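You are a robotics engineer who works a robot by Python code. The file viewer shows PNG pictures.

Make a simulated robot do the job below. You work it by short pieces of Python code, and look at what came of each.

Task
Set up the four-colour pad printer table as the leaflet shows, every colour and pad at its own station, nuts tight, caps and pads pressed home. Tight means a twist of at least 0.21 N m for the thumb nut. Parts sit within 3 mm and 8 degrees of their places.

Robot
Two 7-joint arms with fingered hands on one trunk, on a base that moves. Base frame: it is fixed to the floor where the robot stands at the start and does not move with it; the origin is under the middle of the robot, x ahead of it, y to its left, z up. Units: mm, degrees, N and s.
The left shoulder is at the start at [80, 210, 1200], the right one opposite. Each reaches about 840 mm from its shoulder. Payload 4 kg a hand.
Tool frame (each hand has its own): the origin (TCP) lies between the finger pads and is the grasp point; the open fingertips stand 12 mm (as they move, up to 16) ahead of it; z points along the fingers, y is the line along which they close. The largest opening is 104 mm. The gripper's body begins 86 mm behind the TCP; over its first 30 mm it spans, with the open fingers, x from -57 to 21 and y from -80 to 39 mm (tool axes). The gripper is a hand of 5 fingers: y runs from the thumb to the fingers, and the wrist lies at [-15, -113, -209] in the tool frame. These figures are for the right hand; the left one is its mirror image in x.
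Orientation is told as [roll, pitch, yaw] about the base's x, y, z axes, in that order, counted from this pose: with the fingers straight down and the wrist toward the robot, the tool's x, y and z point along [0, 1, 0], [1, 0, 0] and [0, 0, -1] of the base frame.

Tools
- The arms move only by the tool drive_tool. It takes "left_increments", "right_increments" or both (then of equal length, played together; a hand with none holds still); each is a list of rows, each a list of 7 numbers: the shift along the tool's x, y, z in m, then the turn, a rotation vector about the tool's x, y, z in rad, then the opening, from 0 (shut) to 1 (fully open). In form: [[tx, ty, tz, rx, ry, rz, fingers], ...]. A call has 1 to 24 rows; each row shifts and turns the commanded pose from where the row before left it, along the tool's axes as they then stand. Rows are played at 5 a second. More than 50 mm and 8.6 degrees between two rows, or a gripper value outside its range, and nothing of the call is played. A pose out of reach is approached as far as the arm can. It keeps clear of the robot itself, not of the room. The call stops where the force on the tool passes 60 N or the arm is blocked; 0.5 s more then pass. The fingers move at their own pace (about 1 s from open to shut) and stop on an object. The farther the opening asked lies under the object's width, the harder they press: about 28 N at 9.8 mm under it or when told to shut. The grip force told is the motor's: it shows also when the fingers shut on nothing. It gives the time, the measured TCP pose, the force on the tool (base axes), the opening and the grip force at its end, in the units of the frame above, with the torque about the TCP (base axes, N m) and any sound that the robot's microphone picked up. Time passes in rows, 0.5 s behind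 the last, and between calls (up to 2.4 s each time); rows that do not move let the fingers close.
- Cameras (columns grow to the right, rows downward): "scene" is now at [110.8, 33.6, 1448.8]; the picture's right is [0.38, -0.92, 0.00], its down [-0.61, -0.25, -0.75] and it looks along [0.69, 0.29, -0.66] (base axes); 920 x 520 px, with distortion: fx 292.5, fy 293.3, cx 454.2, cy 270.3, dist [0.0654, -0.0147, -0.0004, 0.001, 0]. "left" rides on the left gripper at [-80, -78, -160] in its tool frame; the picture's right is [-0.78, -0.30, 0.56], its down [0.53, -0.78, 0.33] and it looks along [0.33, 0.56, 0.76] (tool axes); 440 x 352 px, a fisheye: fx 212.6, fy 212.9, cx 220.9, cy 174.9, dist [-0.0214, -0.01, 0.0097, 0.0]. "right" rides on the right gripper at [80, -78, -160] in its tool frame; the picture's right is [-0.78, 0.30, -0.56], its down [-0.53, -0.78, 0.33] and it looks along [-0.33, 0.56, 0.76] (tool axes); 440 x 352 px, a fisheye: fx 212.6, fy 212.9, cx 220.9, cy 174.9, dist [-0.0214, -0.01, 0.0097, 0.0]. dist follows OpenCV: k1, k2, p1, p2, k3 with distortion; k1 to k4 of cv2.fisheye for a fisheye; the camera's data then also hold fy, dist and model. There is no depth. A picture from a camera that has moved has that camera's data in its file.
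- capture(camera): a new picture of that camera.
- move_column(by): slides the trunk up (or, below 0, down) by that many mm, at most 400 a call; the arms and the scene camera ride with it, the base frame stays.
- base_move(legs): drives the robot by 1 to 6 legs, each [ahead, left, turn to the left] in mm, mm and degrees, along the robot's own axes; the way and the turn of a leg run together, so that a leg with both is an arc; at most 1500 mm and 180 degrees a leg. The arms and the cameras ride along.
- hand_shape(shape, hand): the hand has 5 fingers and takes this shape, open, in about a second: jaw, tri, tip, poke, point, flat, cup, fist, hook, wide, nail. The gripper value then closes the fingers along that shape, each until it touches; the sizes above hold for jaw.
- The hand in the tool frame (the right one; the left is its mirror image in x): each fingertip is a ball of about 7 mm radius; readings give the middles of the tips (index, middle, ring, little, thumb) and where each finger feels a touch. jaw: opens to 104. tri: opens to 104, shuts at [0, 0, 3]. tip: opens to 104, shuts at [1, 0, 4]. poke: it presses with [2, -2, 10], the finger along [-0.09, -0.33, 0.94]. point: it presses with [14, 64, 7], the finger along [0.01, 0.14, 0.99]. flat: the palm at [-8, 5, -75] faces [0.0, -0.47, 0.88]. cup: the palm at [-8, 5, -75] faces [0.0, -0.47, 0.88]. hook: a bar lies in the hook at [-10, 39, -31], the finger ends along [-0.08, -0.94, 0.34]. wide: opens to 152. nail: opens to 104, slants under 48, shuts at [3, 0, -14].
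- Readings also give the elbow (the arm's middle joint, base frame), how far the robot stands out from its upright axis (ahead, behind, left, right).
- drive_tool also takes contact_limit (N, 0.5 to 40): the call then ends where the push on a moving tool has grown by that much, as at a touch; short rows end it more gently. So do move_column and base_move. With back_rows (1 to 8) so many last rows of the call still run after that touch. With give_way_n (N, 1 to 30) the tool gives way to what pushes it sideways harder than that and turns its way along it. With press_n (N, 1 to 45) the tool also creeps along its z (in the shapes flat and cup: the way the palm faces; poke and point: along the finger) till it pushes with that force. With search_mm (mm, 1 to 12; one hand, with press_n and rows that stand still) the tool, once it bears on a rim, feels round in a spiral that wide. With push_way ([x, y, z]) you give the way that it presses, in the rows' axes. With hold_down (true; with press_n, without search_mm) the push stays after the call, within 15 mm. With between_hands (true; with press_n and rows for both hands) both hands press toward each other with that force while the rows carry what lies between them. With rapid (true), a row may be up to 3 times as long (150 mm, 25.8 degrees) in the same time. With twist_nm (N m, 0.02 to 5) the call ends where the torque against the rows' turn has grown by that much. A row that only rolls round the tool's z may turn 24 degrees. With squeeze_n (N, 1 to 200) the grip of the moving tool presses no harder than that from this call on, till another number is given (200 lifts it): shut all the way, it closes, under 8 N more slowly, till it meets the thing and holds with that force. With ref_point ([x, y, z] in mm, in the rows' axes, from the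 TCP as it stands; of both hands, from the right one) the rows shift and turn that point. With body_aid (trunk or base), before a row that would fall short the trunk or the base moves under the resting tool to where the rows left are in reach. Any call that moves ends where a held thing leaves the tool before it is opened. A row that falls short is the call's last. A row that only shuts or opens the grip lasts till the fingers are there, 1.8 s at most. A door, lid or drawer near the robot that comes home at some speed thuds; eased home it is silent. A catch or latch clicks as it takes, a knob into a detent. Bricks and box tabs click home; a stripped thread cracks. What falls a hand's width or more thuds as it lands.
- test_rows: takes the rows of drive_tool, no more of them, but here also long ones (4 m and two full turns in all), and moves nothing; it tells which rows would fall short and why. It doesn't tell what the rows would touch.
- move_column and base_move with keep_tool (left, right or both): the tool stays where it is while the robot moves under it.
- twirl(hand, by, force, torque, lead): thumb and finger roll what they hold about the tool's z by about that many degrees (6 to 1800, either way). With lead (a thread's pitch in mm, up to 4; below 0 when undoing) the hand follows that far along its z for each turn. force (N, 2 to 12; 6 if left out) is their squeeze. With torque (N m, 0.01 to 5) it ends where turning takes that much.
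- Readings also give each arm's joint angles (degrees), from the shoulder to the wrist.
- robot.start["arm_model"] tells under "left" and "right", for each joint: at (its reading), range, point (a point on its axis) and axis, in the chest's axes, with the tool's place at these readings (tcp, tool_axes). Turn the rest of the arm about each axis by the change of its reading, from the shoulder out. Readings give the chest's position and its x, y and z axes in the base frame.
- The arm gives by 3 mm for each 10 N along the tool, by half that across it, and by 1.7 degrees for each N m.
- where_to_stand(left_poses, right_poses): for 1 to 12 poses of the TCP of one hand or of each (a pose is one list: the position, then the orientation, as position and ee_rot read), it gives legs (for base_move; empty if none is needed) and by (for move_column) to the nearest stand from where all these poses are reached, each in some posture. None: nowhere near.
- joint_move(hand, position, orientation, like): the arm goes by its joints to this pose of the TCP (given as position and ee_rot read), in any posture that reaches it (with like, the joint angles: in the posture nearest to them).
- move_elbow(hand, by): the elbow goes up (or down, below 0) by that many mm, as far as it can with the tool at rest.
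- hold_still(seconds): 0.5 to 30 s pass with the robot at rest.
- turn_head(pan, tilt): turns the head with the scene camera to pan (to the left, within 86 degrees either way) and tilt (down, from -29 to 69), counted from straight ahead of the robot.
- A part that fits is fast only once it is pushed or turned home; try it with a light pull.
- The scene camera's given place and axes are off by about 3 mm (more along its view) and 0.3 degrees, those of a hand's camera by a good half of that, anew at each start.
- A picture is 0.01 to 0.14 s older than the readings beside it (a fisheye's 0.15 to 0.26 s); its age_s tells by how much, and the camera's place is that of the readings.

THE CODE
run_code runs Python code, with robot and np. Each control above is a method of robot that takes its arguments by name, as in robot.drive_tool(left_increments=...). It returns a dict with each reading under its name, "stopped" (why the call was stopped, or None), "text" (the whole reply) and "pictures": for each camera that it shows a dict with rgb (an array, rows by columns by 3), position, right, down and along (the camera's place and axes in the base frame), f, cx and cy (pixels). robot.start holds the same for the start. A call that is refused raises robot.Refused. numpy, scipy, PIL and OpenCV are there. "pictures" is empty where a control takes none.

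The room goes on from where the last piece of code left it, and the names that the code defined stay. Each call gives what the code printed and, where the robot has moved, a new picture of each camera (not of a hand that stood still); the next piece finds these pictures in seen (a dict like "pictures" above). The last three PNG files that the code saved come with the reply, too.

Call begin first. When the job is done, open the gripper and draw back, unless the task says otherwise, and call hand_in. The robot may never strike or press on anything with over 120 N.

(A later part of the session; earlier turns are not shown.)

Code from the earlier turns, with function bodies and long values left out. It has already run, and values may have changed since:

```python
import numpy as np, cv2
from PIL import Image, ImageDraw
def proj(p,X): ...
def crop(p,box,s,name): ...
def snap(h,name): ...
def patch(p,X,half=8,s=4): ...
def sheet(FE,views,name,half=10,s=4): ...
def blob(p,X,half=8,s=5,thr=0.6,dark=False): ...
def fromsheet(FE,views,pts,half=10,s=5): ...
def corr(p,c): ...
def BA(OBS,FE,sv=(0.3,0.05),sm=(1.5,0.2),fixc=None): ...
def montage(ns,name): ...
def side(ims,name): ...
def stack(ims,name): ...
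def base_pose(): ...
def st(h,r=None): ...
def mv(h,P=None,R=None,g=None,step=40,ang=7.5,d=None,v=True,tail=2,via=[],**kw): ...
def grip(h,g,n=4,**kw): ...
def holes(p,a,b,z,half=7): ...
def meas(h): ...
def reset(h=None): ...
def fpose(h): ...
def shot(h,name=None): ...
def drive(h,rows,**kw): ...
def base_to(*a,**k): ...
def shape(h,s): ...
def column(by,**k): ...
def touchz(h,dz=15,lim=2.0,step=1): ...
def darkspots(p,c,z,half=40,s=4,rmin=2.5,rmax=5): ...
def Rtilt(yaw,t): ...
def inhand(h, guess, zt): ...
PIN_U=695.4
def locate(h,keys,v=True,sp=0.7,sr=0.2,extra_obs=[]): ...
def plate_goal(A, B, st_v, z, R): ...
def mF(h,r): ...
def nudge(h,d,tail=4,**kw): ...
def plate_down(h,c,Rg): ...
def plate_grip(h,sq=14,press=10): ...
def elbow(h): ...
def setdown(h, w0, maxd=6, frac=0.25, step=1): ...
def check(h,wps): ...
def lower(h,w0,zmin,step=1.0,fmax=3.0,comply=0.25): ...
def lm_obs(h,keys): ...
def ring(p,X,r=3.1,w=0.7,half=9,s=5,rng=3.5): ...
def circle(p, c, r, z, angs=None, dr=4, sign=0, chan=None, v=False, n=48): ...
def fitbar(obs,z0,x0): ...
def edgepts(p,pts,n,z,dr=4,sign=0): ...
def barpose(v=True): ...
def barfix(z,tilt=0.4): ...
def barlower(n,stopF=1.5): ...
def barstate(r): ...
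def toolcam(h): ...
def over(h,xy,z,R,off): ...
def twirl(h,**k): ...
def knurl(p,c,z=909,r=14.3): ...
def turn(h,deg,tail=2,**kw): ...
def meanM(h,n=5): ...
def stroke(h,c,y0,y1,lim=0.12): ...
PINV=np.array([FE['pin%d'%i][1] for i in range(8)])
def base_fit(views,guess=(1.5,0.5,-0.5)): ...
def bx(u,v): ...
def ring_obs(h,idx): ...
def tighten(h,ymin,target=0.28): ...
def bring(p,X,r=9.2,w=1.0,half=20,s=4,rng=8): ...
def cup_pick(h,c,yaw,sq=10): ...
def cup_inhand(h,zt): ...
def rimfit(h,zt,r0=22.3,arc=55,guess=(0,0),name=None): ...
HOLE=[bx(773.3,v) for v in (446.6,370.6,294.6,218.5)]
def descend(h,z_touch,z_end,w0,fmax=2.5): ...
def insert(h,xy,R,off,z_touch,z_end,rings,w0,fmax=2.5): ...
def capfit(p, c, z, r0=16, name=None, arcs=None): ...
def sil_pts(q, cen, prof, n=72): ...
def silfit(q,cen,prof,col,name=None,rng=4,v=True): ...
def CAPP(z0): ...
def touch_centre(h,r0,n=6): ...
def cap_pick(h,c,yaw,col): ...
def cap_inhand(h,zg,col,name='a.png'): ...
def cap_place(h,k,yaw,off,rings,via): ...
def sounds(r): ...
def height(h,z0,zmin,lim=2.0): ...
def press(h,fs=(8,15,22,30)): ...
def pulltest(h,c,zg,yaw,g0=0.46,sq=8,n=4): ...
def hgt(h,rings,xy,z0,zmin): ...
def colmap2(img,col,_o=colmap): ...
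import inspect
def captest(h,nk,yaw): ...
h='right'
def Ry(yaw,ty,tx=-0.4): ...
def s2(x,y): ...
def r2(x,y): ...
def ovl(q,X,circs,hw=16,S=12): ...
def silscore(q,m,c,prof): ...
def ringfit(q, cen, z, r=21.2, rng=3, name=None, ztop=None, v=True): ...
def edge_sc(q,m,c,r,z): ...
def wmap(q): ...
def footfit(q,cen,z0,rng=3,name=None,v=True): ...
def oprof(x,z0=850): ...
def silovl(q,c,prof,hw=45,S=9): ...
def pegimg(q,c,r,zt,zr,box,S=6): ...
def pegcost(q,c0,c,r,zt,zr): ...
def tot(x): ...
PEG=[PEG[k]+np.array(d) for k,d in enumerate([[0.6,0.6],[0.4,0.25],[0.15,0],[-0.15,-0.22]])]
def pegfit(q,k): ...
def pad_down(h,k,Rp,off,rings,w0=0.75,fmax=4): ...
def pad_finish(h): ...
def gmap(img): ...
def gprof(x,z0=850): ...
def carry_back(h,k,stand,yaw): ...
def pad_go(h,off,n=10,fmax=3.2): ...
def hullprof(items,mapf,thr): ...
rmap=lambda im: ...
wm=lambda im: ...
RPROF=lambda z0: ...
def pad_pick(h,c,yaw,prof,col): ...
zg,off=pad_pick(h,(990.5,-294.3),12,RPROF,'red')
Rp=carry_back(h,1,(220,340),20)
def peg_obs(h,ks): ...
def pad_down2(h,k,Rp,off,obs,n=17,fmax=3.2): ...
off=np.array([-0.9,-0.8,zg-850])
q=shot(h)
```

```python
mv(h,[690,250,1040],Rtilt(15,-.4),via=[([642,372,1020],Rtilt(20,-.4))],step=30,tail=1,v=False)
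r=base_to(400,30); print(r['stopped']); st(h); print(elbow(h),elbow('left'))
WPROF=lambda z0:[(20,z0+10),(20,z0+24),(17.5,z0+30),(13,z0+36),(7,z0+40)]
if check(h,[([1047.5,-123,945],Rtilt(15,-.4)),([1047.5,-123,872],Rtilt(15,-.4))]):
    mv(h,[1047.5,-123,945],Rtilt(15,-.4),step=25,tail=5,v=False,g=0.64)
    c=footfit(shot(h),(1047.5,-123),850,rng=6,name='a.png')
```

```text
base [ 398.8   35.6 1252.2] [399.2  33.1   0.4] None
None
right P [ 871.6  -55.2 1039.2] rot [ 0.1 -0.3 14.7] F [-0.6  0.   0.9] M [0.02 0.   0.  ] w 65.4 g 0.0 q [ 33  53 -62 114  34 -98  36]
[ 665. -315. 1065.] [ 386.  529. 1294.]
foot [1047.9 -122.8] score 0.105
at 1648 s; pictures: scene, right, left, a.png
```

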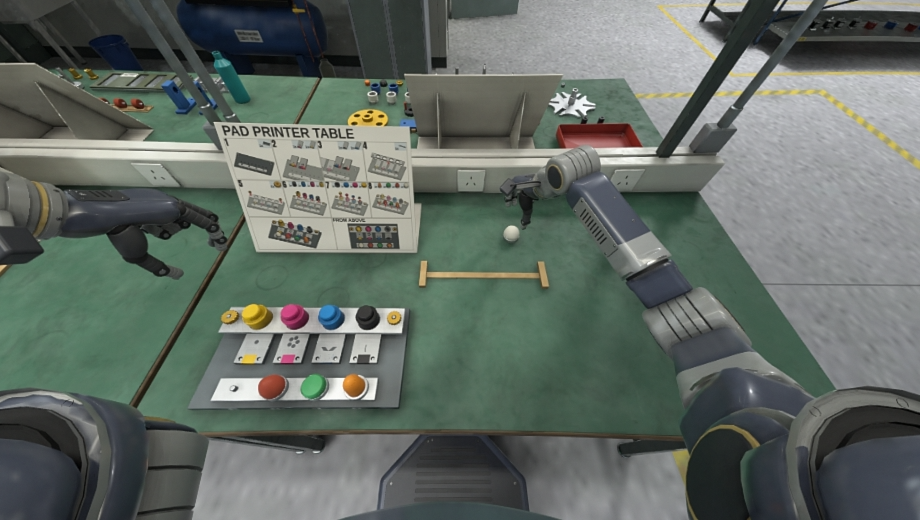

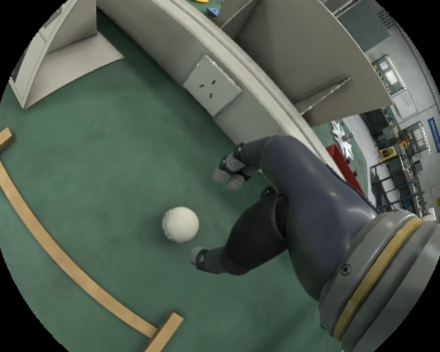

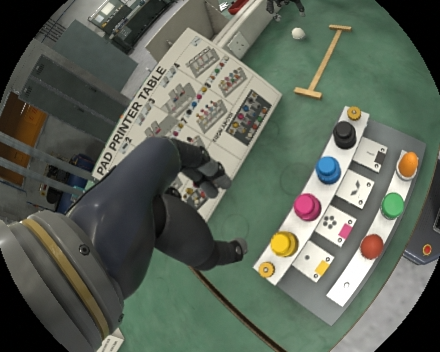

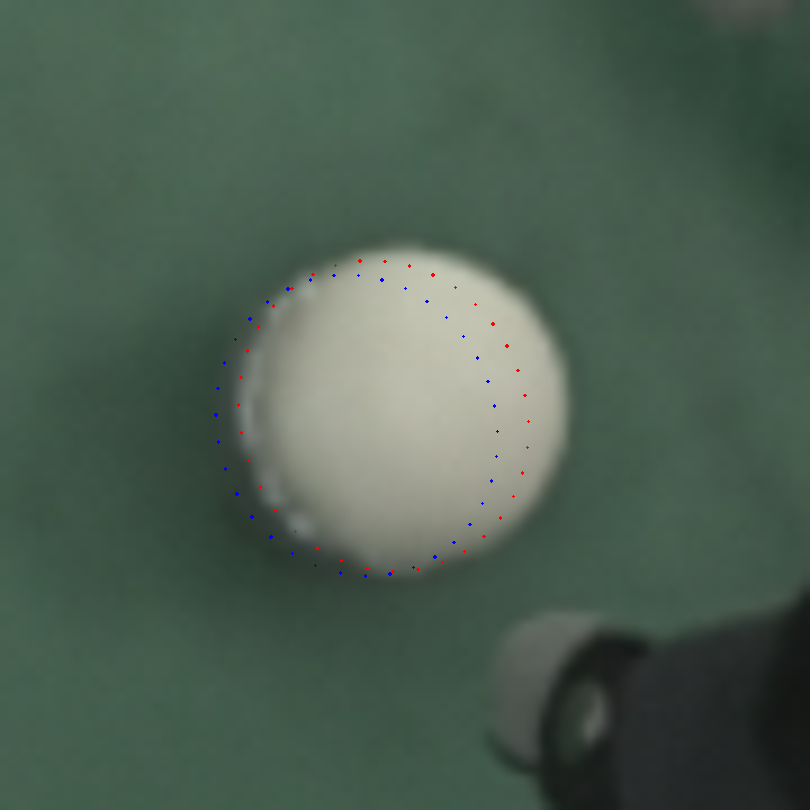

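```python
zg,off=pad_pick(h,c,15,WPROF,'white')
```

```text
foot [1047.5 -122.8] score 0.123
right P [1047.7 -122.5  873.1] rot [-0.  -0.4 15. ] F [ 0.1  0.1 -0.3] M [-0.01 -0.02 -0.01] w 65.9 g 0.1 q [ 28  50 -61  63  36 -56  10]
foot [-2.   1.2] score 0.151
right P [1047.9 -122.4  873.3] rot [-0.  -0.4 14.9] F [-0.2  0.2  0.1] M [-0.02 -0.   -0.01] w 34.4 g 12.6 q [ 28  50 -61  63  36 -56  10]
  | right_touch: [[7.2, 19.4, 3.7], [-7.8, 19.3, 3.3], -, -, [0.4, -21.5, 2.9]]
  tips [[8.9, 23.2, 4.1], [-8.1, 23.4, 3.9], [-25.4, -6.1, -65.2], [-35.8, -6.4, -69.8], [-0.2, -25.7, 2.9]]
right P [1048.2 -122.3  903.4] rot [ 0.  -0.4 14.9] F [-0.  -0.1 -0.9] M [-0.01  0.01  0.  ] w 34.4 g 12.0 q [ 29  52 -59  66  37 -60  10]
  | right_touch: [[6.7, 17.7, 3.8], [-7.4, 19.2, 3.0], -, -, [0.3, -21.3, 3.3]]
foot [-2.2  1. ] score 0.112
[-2.2  -1.   23.06]
touch centre [-0.38 -0.56  3.67] 5
sil [-0.95  1.75] score 0.097
at 1659 s; pictures: scene, right, a.png, b.png
```

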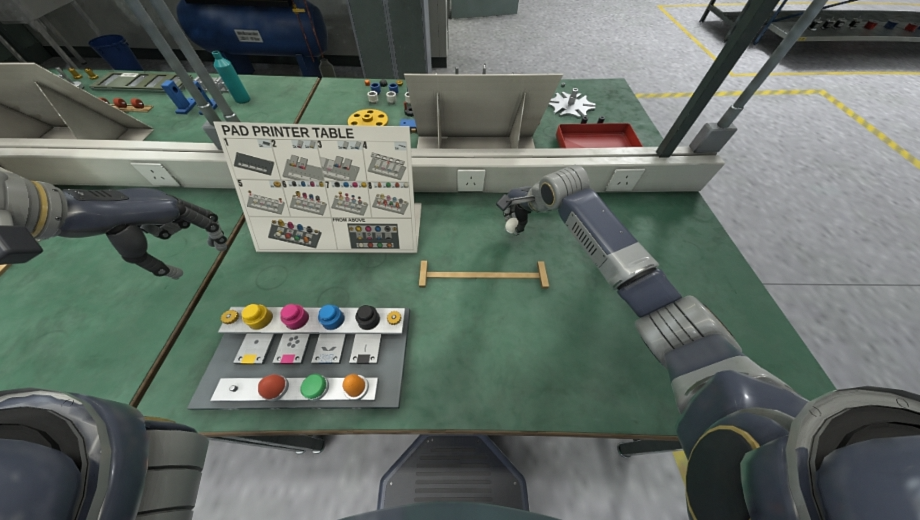

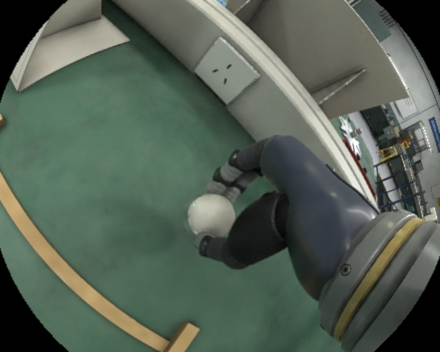

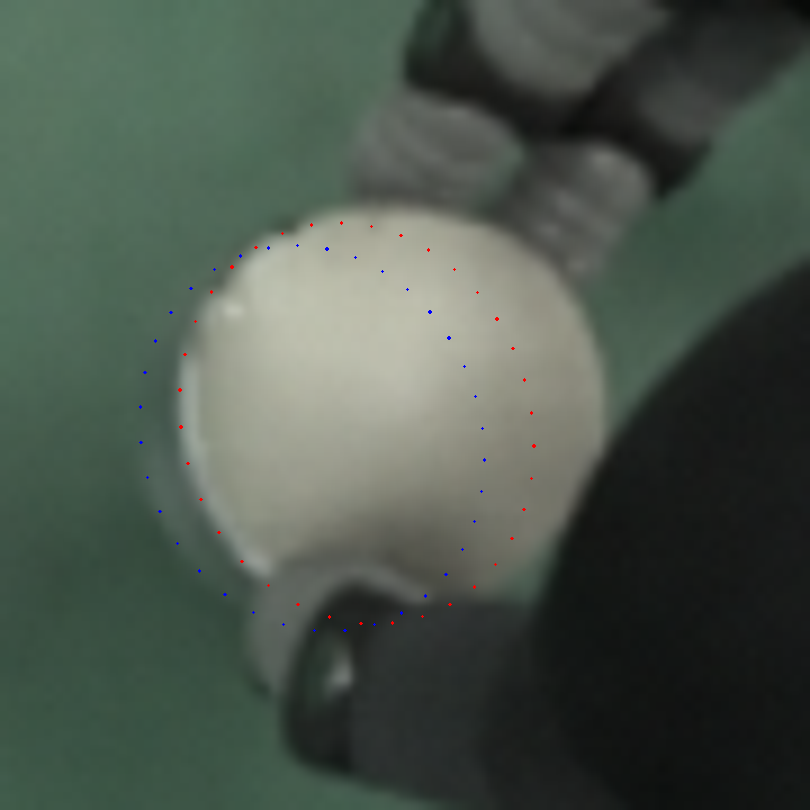

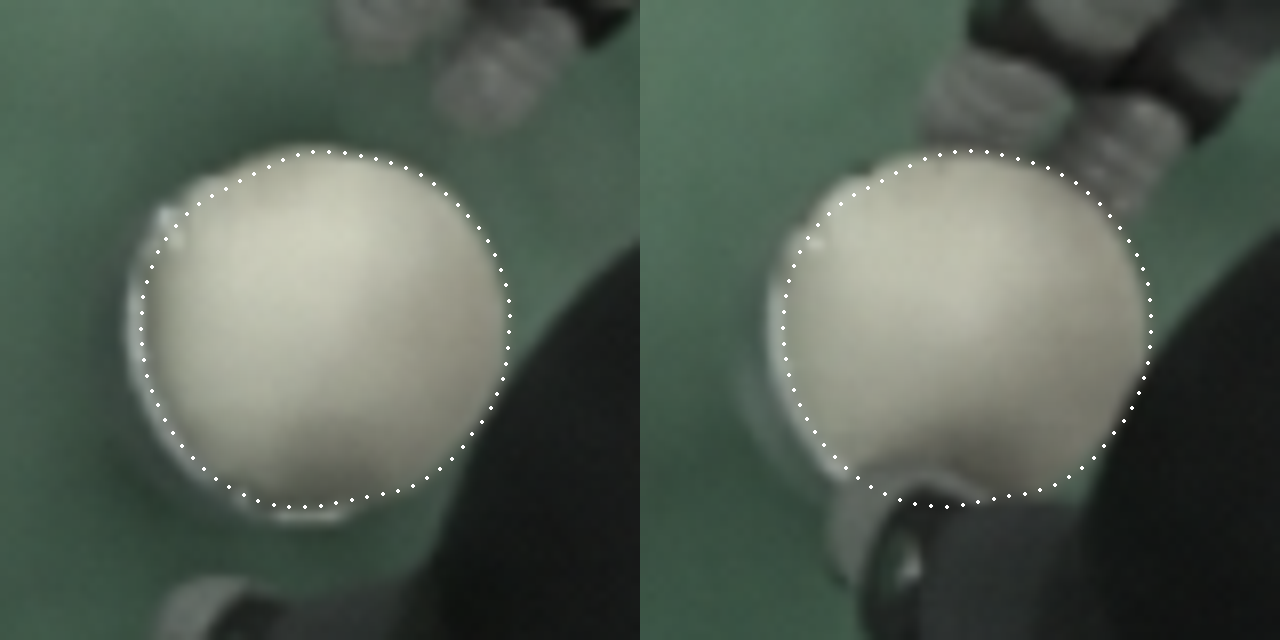

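```python
off=np.array([-0.9,-0.5,zg-850])
Rp=carry_back(h,0,(220,390),20)
q=shot(h)
def ringview(q,idx,name):
    ims=[ovl(q,[*bx(PIN_U,PINV[i]),875.7],[(*bx(PIN_U,PINV[i]),3.3,875.7,(255,0,0))],hw=9,S=12) for i in idx]
    Image.fromarray(np.hstack(ims)).save(name)
ringview(q,range(8),'b.png'); print(pegfit(q,0))
Image.fromarray(q['rgb']).resize((1320,1056),Image.BICUBIC).save('a.png'); touch_centre(h,20,4)
```

```text
base [ 220.9  400.2 1253.4] [217.9 394.4   0.5] None
  | right_touch: [[6.9, 17.8, 4.6], [-8.5, 19.4, 4.0], -, -, [-0.5, -20.8, 4.0]]
None
right P [ 690.8  340.3 1029.2] rot [-0.3 -0.3 20.3] F [ 0.2  0.7 -0.4] M [ 0.01  0.01 -0.01] w 33.8 g 11.9 q [ 30  53 -64 112  34 -94  35]
[ 495.   58. 1063.]
right P [665.6 448.8 940.4] rot [ 0.1 -0.4 20.2] F [ 0.1  0.1 -0.8] M [0.01 0.04 0.  ] w 33.8 g 12.4 q [ 14  45 -75 102  17 -85  50]
  | right_touch: [[7.3, 18.5, 4.3], [-7.8, 18.9, 4.2], -, -, [-0.7, -21.2, 4.1]]
[ 498.  121. 1036.]
(array([-0.66, -1.72]), np.float64(-0.78))
touch centre [-0.38 -0.45  3.99] 4
at 1670 s; pictures: scene, right, left, b.png, a.png
```

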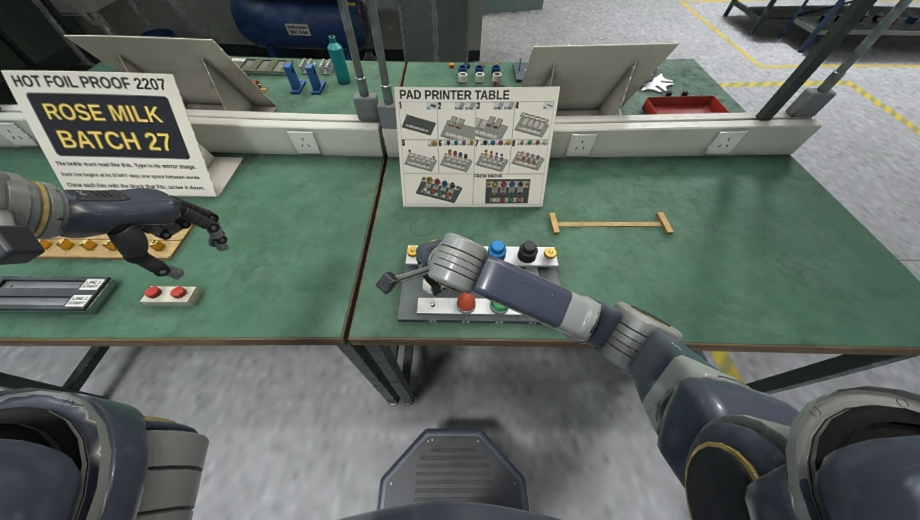

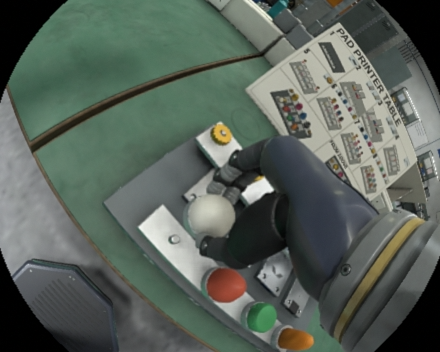

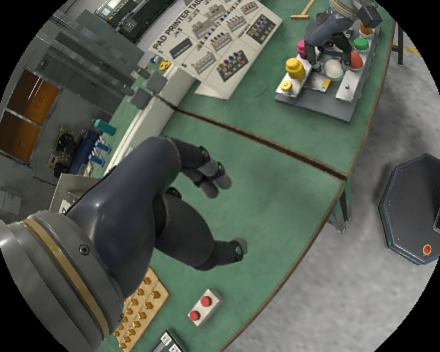

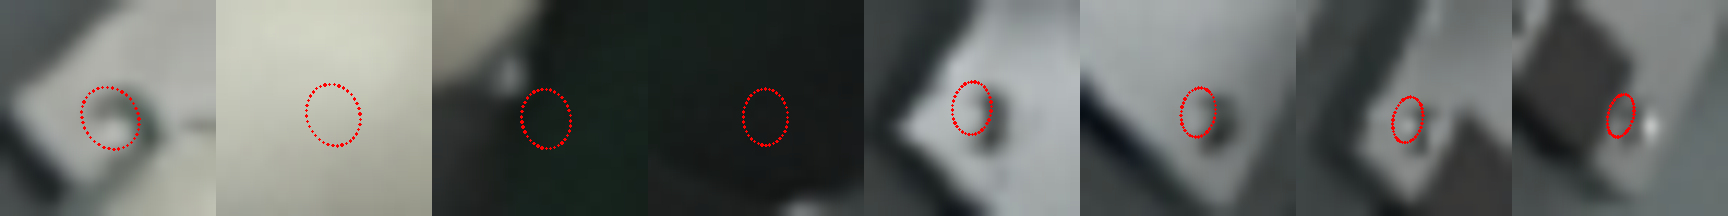

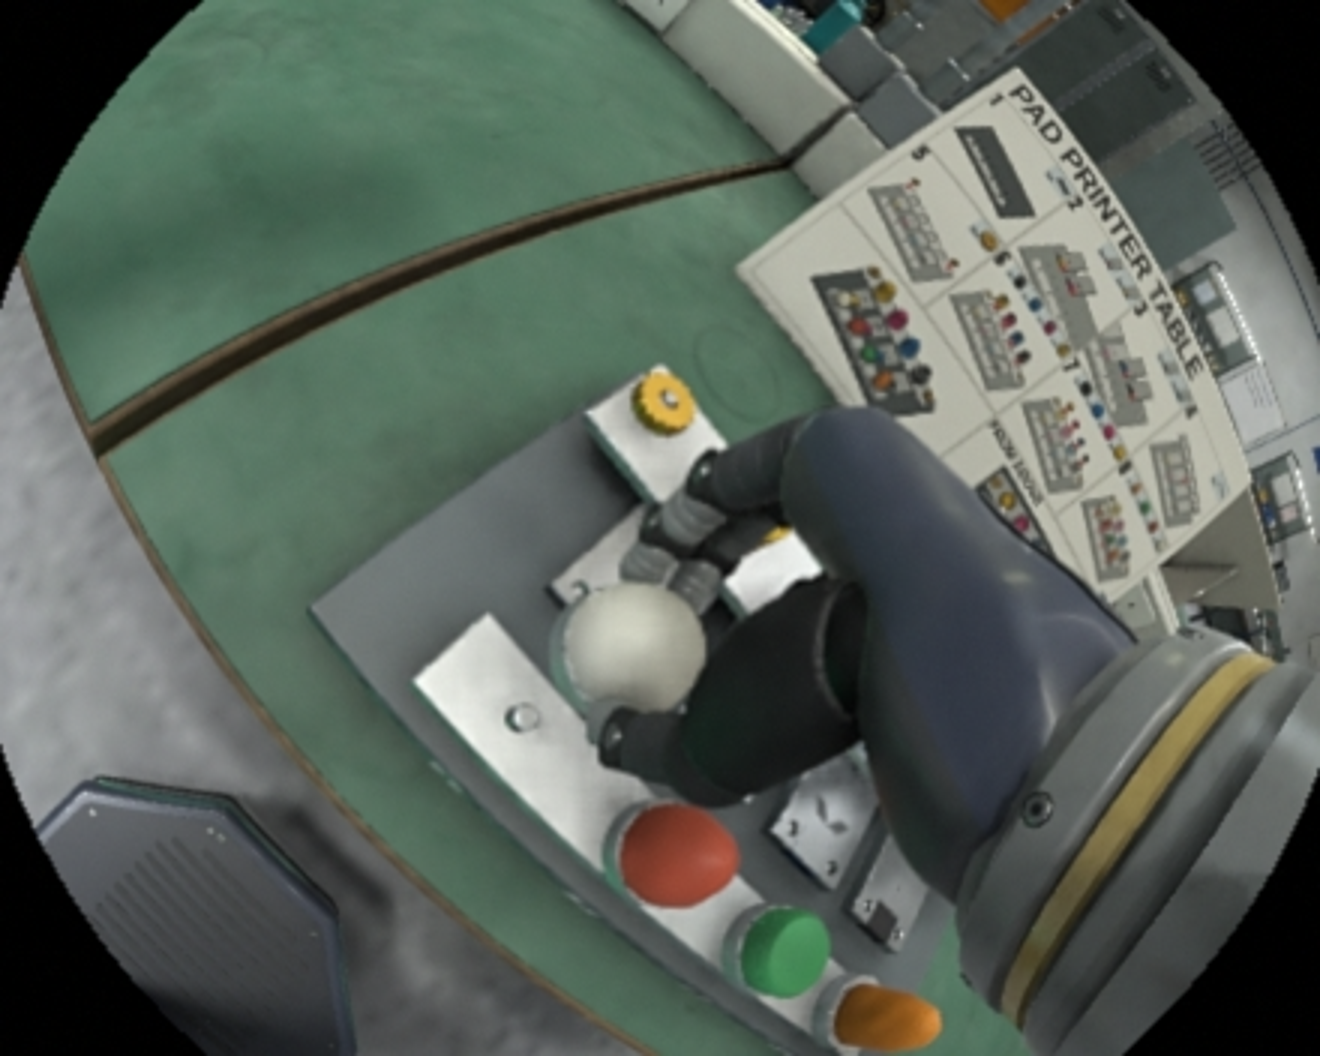

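```python
locate(h,[],extra_obs=ring_obs(h,[4,5])+peg_obs(h,[0]))
mv(h,[PEG[0][0]+24,PEG[0][1]-22,917],Rp,step=6,tail=5,contact_limit=3)
q=shot(h); ringview(q,range(8),'b.png'); print(pegfit(q,0))
Image.fromarray(ovl(q,[*PEG[0],884],[(*PEG[0],4.75,888.4,(255,0,0)),(*PEG[0],4.75,879,(0,0,255))],hw=40,S=12)).save('a.png')
```

```text
locate [ 0.63  1.65 -0.29  0.27 -0.01 -0.03] res [ 0.  -0.  -0.2  0.   0.  -0.1]
right P [664.1 426.7 917.2] rot [-0.1 -0.4 19.9] F [-0.2  0.  -0.7] M [ 0.02 -0.01 -0.03] w 33.8 g 11.6 q [ 22  41 -80 104  14 -82  48]
  | right_touch: [[6.4, 18.1, 4.5], [-8.3, 19.1, 3.3], -, -, [-0.1, -21.6, 4.2]]
(array([ 0.14, -0.12]), np.float64(-0.81))
at 1673 s; pictures: scene, right, b.png, a.png
```

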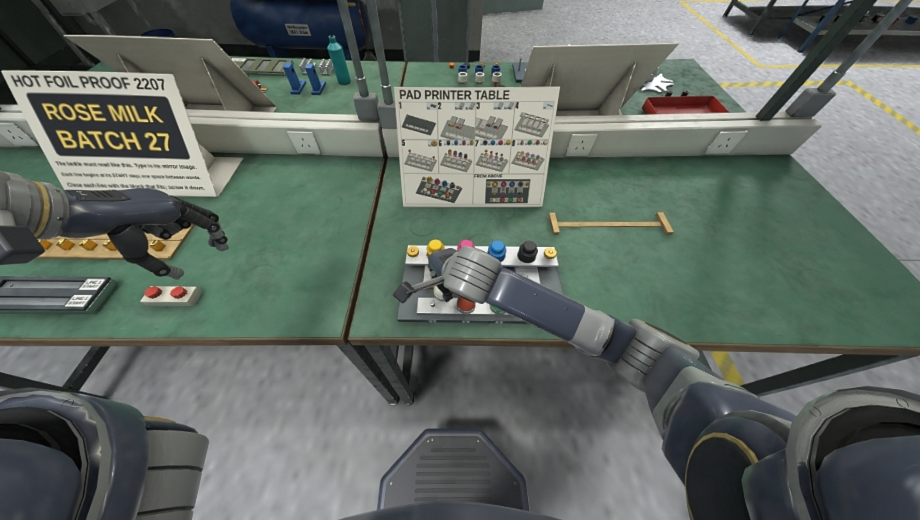

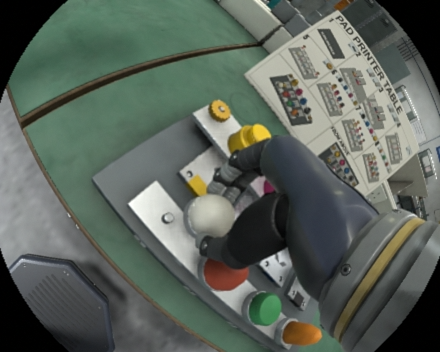

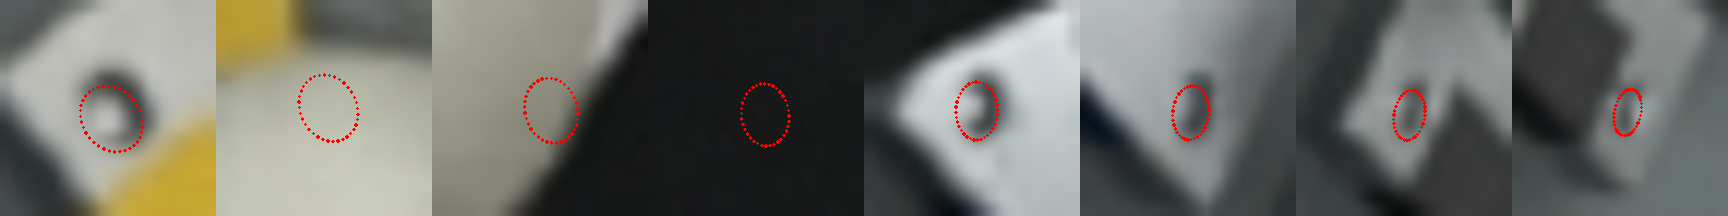

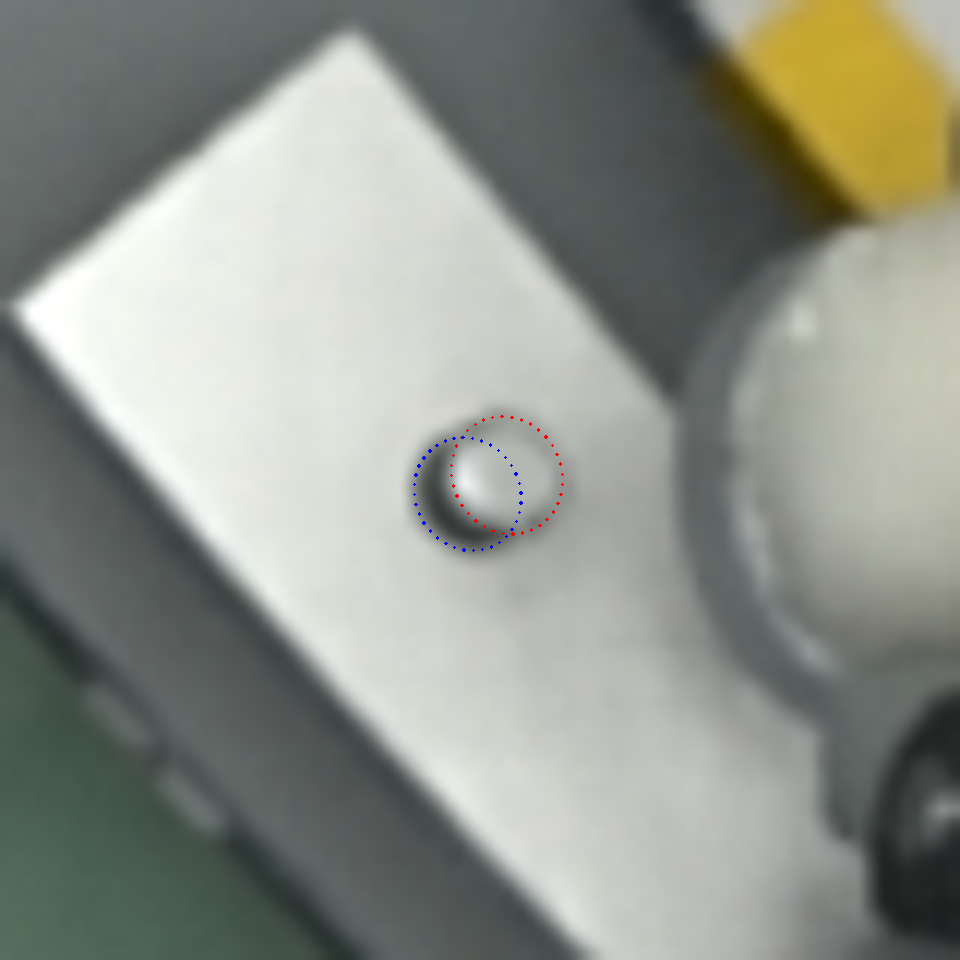

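```python
locate(h,[],extra_obs=ring_obs(h,[0,4])+peg_obs(h,[0]))
P,Rr=fpose(h); e=PEG[0]-(P+Rr@off)[:2]; print(e,P)
for i in range(4): nudge(h,[e[0]/4,e[1]/4,0],tail=0 if i<3 else 3)
zt=888+off[2]; nudge(h,[0,0,zt+2.5-fpose(h)[0][2]],tail=4)
q=shot(h); ringview(q,range(8),'b.png'); P,Rr=fpose(h); print('err',PEG[0]-(P+Rr@off)[:2],P)
print(pad_go(h,off,17))
```

```text
locate [-0.22 -0.1  -0.2  -0.09  0.04 -0.11] res [-0.   0.4  0.1  0.1 -0.  -0.2]
[-23.59  23.53] [663.91 426.63 917.04]
err [0.41 1.84] [639.86 448.34 913.43]
0.6 [-0.3  0.3 -0.5] []
-0.6 [ 0.   0.  -0.9] []
-1.7 [ 0.3  0.1 -0.8] []
-2.5 [-0.4  0.1 -1.1] []
-3.5 [-0.   0.1 -0.7] []
-4.5 [-0.1 -0.1 -0.7] []
-5.4 [-0.6 -0.2 -0.4] []
-6.3 [-0.6 -0.1 -0.3] []
-7.2 [ 0.1 -0.3 -1. ] []
-8.2 [-0.2  0.3 -0.1] []
-9.1 [0.4 0.2 0.3] []
-10.0 [ 0.4 -0.7  2.4] []
-10.8 [ 0.2 -0.3  4.1] ['heard: snap']
True
at 1686 s; pictures: scene, right, b.png
```

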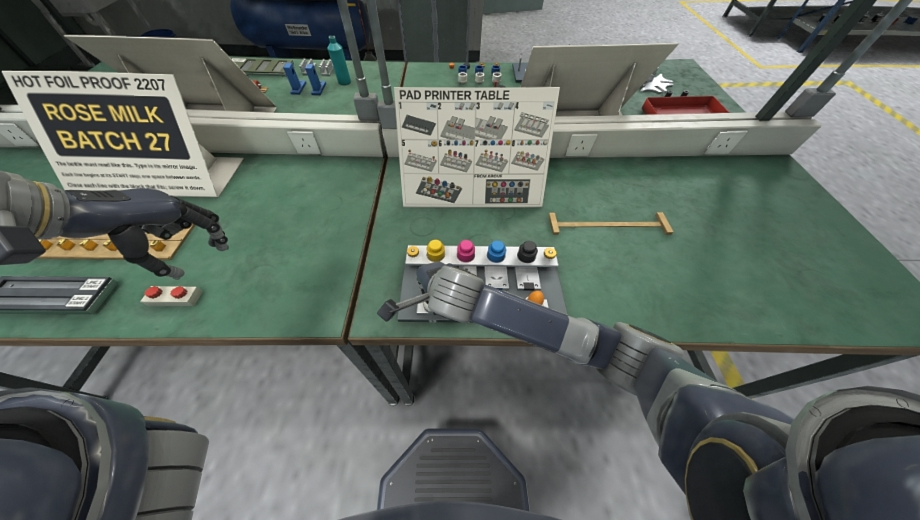

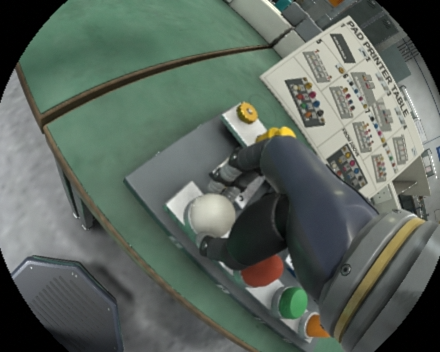

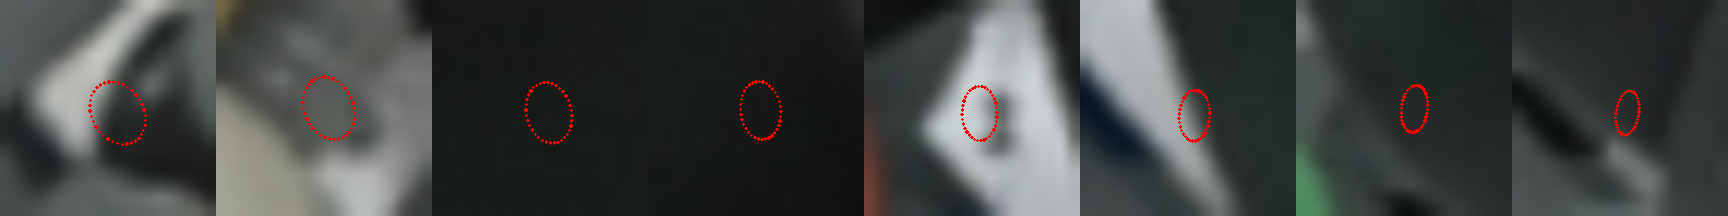

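```python
pad_finish(h)
grip(h,0.62,n=4)
mv(h,d=[0,0,30],step=6,tail=1,v=False)
mv(h,d=[0,0,60],step=15,tail=1,v=False)
mv(h,[720,300,1010],Rtilt(20,-.4),step=25,tail=5)
locate(h,[],extra_obs=ring_obs(h,[0,1,2,3]))
q=shot(h,'fin1'); Image.fromarray(q['rgb']).resize((1320,1056),Image.BICUBIC).save('a.png')
```

```text
6 [640.2 448.3 901.8] [ 0.3 -0.6  5. ] ['right_touch: [[6.4, 18.0, 4.3], [-8.1, 19.1, 3.8], -, -, [-0.7, -21.1, 3.6]]']
10 [640.3 449.3 901.1] [-0.3 -1.   8.3] ['right_touch: [[6.4, 18.5, 4.1], [-7.5, 18.6, 3.9], -, -, [0.4, -20.9, 1.7]]']
pull [640.3 449.3 901.5] [-0.6 -0.4  7.4] []
pull [640.3 449.4 901.9] [-0.3 -0.4  6.1] []
pull [640.3 449.4 902.3] [ 0.6 -0.3  4.7] []
pull [640.2 449.6 902.8] [ 0.3 -0.3  4.4] []
pull [640.4 449.4 903.3] [0.5 0.  2.5] []
pull [640.6 449.3 903.8] [0.6 0.3 0.4] []
pull [640.7 449.2 904.2] [ 0.4  0.1 -1.2] []
pull [640.7 449.3 904.4] [ 0.2  0.  -3.1] []
back [640.7 449.4 903.3] [ 0.5  2.  -2.1] []
back [640.7 449.5 902.4] [0.4 1.  0.6] []
back [640.6 449.3 901.8] [0.1 0.5 3. ] []
right P [640.5 449.1 902.1] rot [-0.3 -0.4 19.8] F [0.1 0.1 0.2] M [-0.03 -0.02 -0.03] w 63.4 g 0.1 q [ 17  39 -82 103  10 -83  53]
  tips [[9.6, 39.0, 3.7], [-9.2, 39.7, 4.9], [-24.5, -6.7, -54.3], [-37.4, -7.7, -61.8], [-0.3, -39.9, 3.2]]
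right P [ 720.8  299.8 1009.6] rot [ 0.1 -0.5 19.9] F [ 0.3 -0.1 -0.1] M [-0.02  0.02  0.01] w 63.4 g 0.1 q [ 38  50 -64 108  35 -87  26]
locate [ 0.43  0.68 -0.03  0.06 -0.08 -0.01] res [-0.1  0.3  0.  -0.2  0.1  0.  -0.1 -0.2]
at 1706 s; pictures: scene, right, a.png
```

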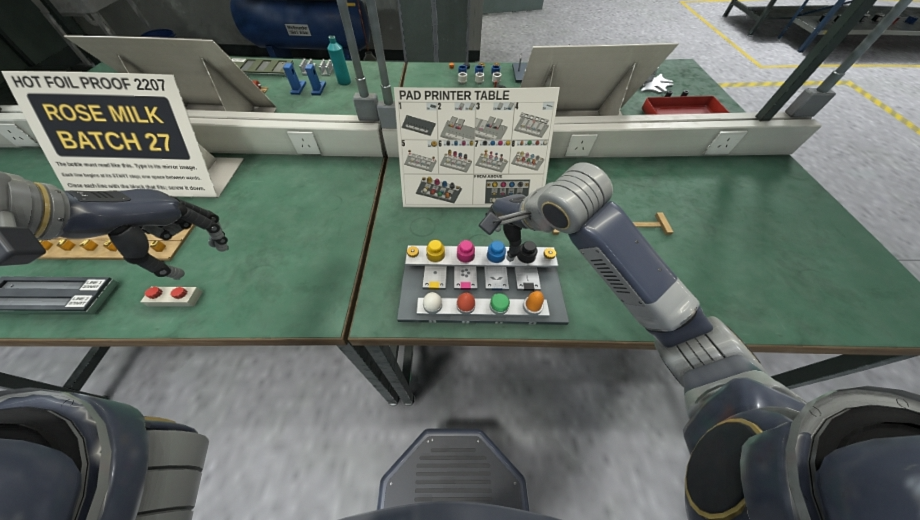

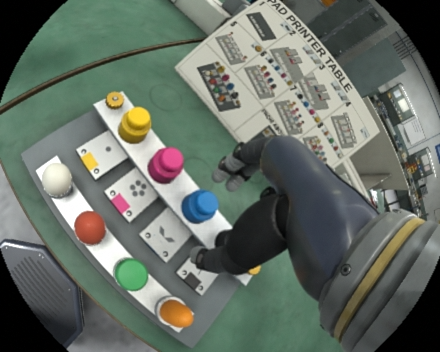

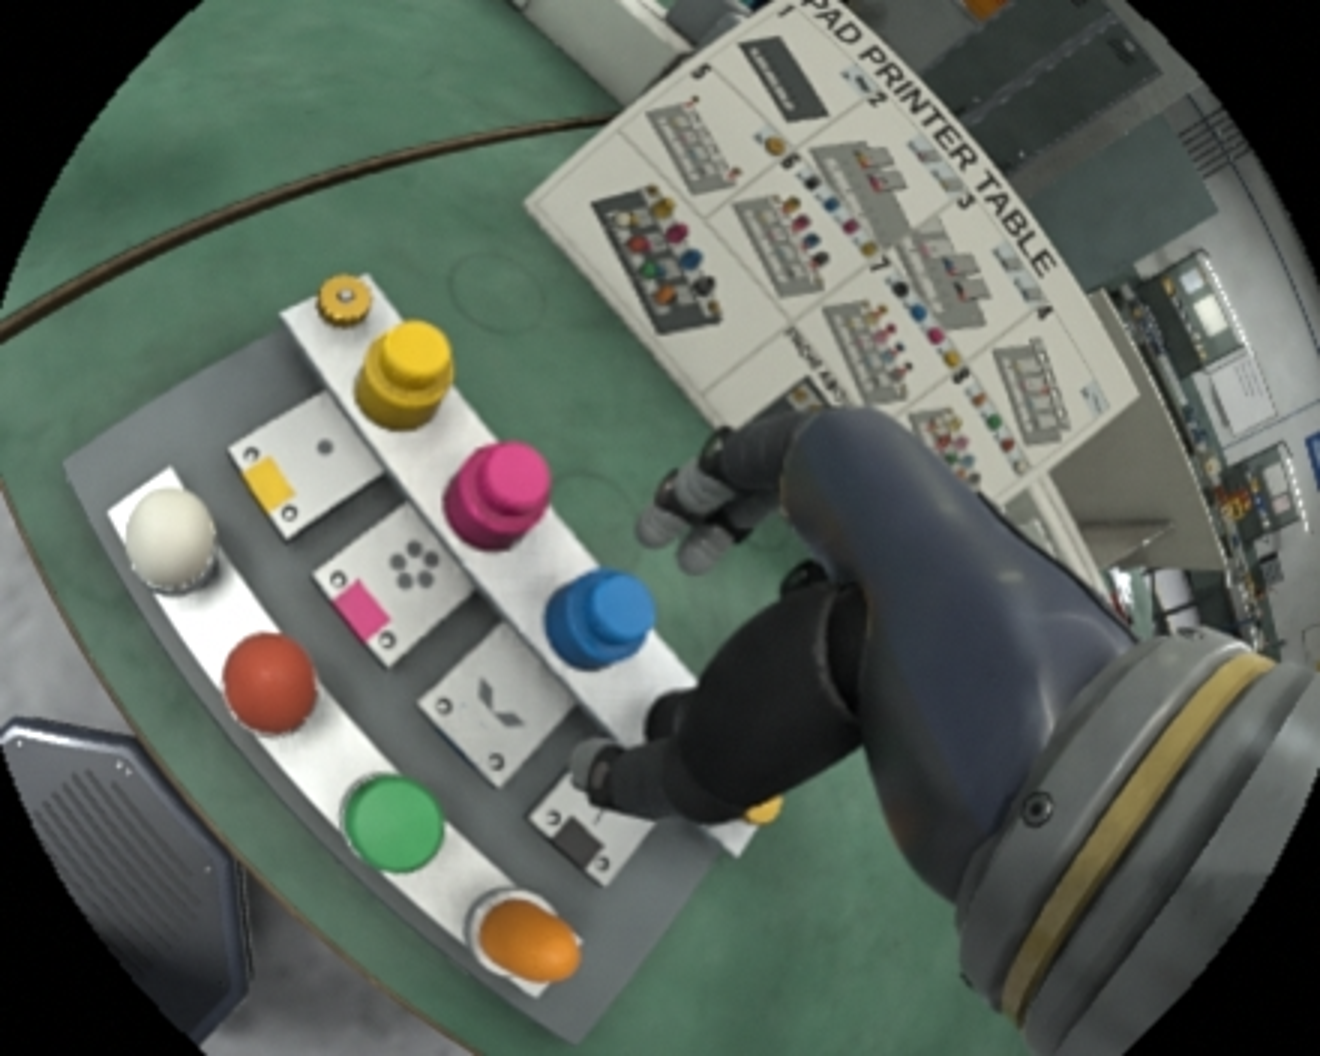

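```python
ok=check(h,[([900,270,1040],Rtilt(10,-.4))])
if ok:
    mv(h,[880,200,1010],Rtilt(5,-.4),step=25,tail=5,v=False)
    q=shot(h,'leaf_fin')
    # rectify the leaflet plane
    A=np.array([985,563,850.]); eu=np.array([0,-1,0.]); ev=np.array([1136-985,0,1127-850.]); L=np.linalg.norm(ev); ev/=L
    S=3; yy,xx=np.mgrid[0:int(L*S),0:int(430*S)]
    X=A+(xx.ravel()/S)[:,None]*eu+((L-yy.ravel()/S))[:,None]*ev
    w=proj(q,X).reshape(*xx.shape,2).astype(np.float32)
    Image.fromarray(cv2.remap(q['rgb'],w[...,0],w[...,1],cv2.INTER_CUBIC)).save('a.png')
mv(h,[700,90,975],Rtilt(0,-.4),via=[([800,120,1010],Rtilt(0,-.4))],step=25,tail=5,v=False)
locate(h,[],extra_obs=ring_obs(h,[4,5,6,7]))
q=shot(h,'fin2')
ims=[ovl(q,[*HOLE[k],915],[(*HOLE[k],16,933.5,(255,255,255))],hw=28,S=7) for k in range(4)]
ims2=[ovl(q,[*PEG[k],895],[(*PEG[k],22,888,(255,0,255)),(*PEG[k],22,878,(0,0,255))],hw=28,S=7) for k in range(4)]
Image.fromarray(np.vstack([np.hstack(ims),np.hstack(ims2)])).save('b.png')
```

```text
locate [-0.34  0.35 -0.14  0.01  0.04  0.03] res [ 0.  -0.   0.  -0.  -0.1  0.1 -0.1 -0.1]
at 1712 s; pictures: scene, right, a.png, b.png
```

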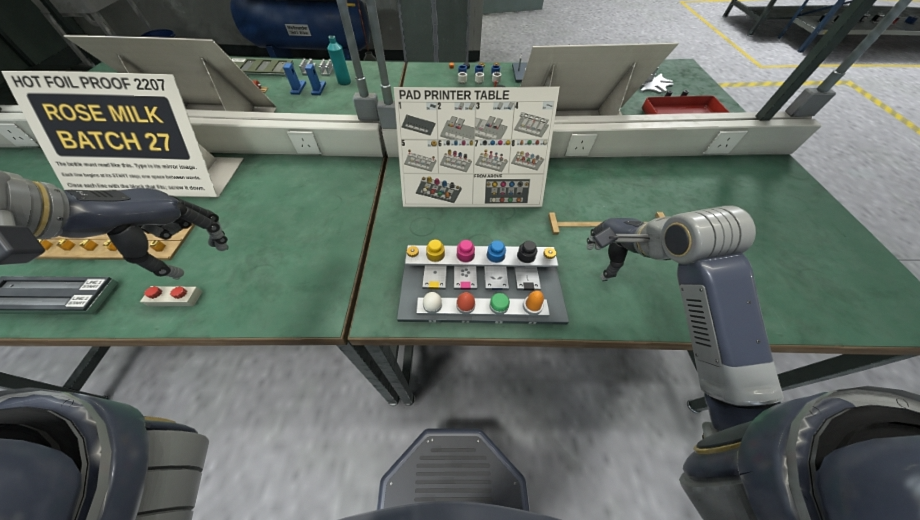

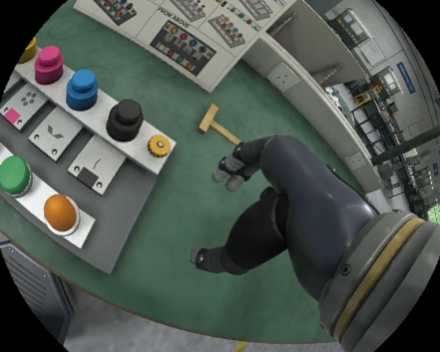

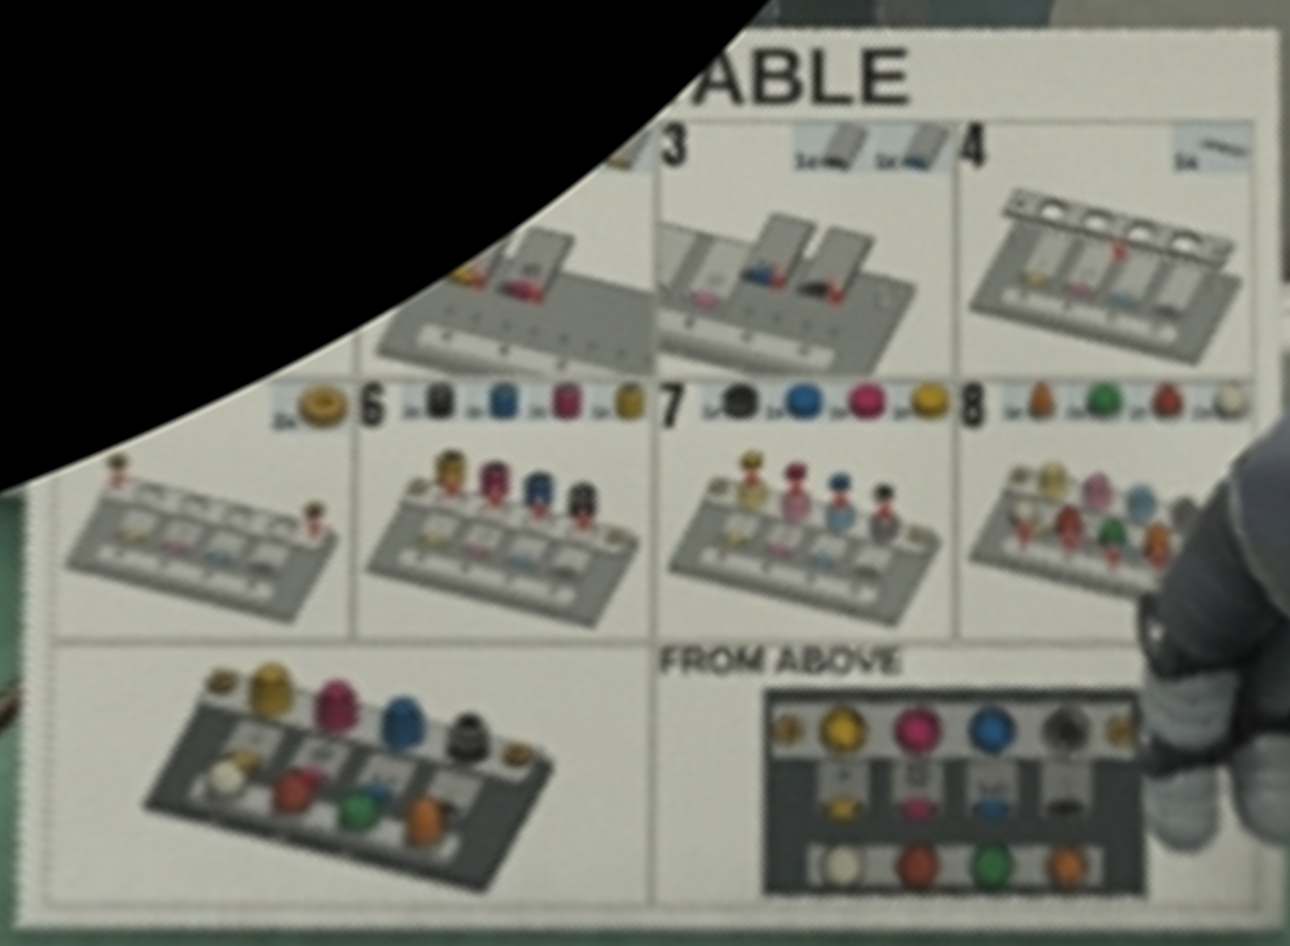

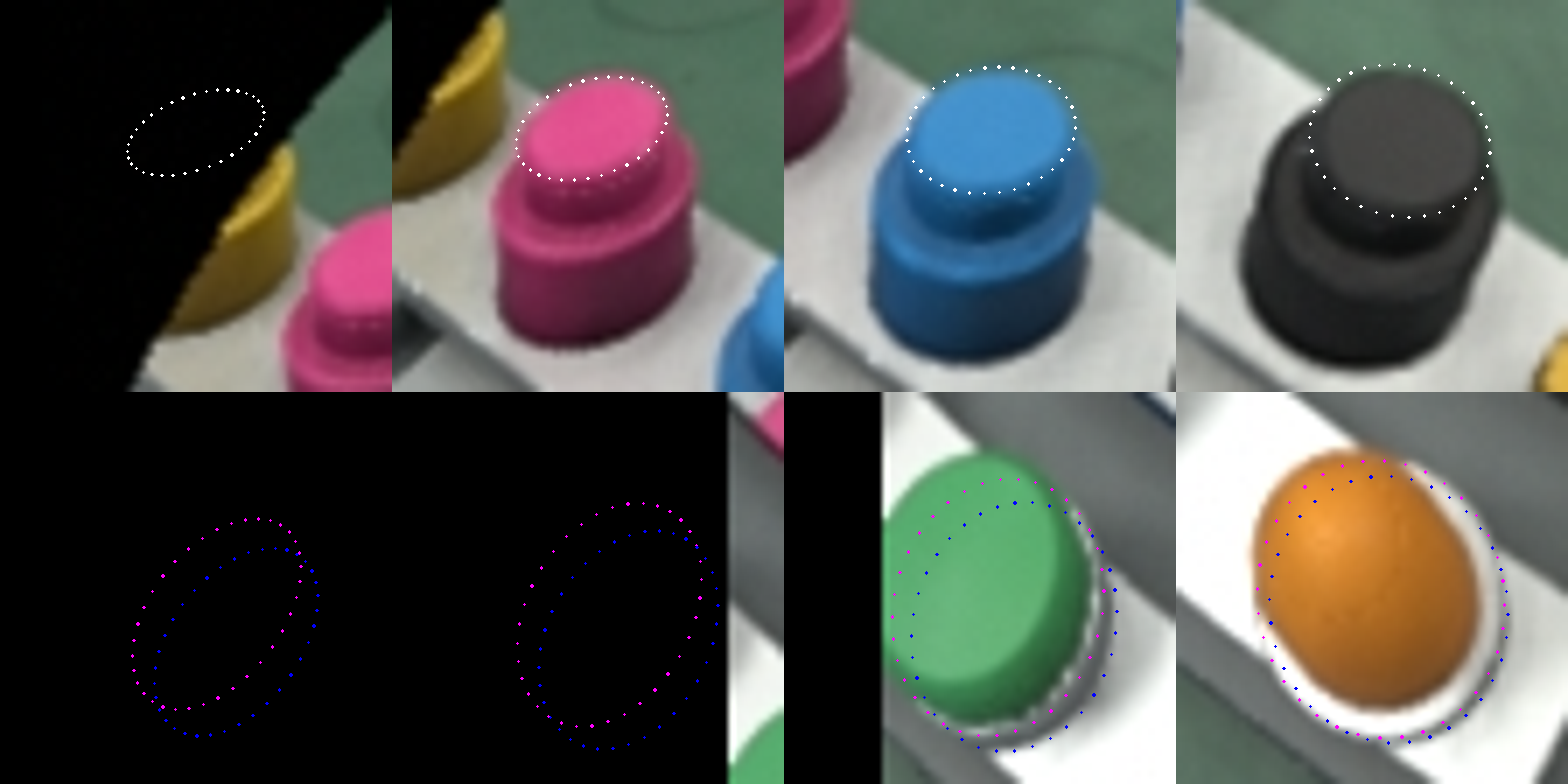

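```python
mv('right',[640,20,1070],Rtilt(10,-.4),step=25,tail=1,v=False)
grip('right',1.0,n=3)
if check('left',[([700,600,990],Rtilt(-20,-.4))]):
    mv('left',[700,600,990],Rtilt(-20,-.4),step=25,tail=5)
    locate('left',[],extra_obs=ring_obs('left',[0,1,2,3]))
    q=shot('left','fin3')
    ims=[ovl(q,[*HOLE[k],915],[(*HOLE[k],16,933.5,(255,255,255))],hw=28,S=7) for k in range(4)]
    ims2=[ovl(q,[*PEG[k],895],[(*PEG[k],22,888,(255,0,255)),(*PEG[k],22,878,(0,0,255))],hw=28,S=7) for k in range(4)]
    Image.fromarray(np.vstack([np.hstack(ims),np.hstack(ims2)])).save('b.png')
    mv('left',[620,720,1090],Rtilt(-25,-.4),via=[([695,610,1050],Rtilt(-20,-.4))],step=25,tail=1,v=False)
grip('left',1.0,n=3)
r=base_to(120,370); print(r['stopped'])
p=shot('scene'); x=np.ravel(proj(p,np.array([710,335,890.]))).astype(int); crop(p,(x[0]-110,x[1]-70,x[0]+110,x[1]+60),6,'a.png')
```

```text
right P [ 640.8   21.4 1070.3] rot [-0.3 -0.5 10. ] F [-0.1  0.  -0.1] M [ 0.02 -0.01  0.01] w 97.3 g 0.1 q [ 81  52 -49 112  61 -98  -6]
  tips [[8.6, 57.1, 2.7], [-8.7, 59.1, 3.6], [-24.5, -6.7, -54.3], [-37.4, -7.7, -61.8], [0.9, -59.5, 1.1]]
left P [699.4 600.2 990.8] rot [ -0.   -0.3 -20.2] F [ 0.3 -0.  -0.2] M [ 0.01 -0.   -0.01] w 47.2 g 0.1 q [  62   94 -105  112   64  -44   41]
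locate [-0.18  1.38 -0.11  0.07  0.03 -0.01] res [ 0.1  0.3 -0.2  0.  -0.  -0.   0.1 -0.1]
left P [ 620.8  718.5 1089.7] rot [  0.2  -0.6 -24.9] F [-0.1 -0.1  0.1] M [-0.01 -0.01  0.01] w 97.6 g 0.1 q [ 96  97 -84 116 102 -55  -5]
  tips [[-9.5, 56.5, 2.8], [7.7, 58.8, 3.2], [25.1, -7.3, -56.0], [36.3, -7.9, -62.1], [0.2, -59.8, 1.3]]
base [ 119.1  369.2 1252.7] [119.6 367.1   0.6] None
None
at 1734 s; pictures: scene, right, left, b.png, a.png
```

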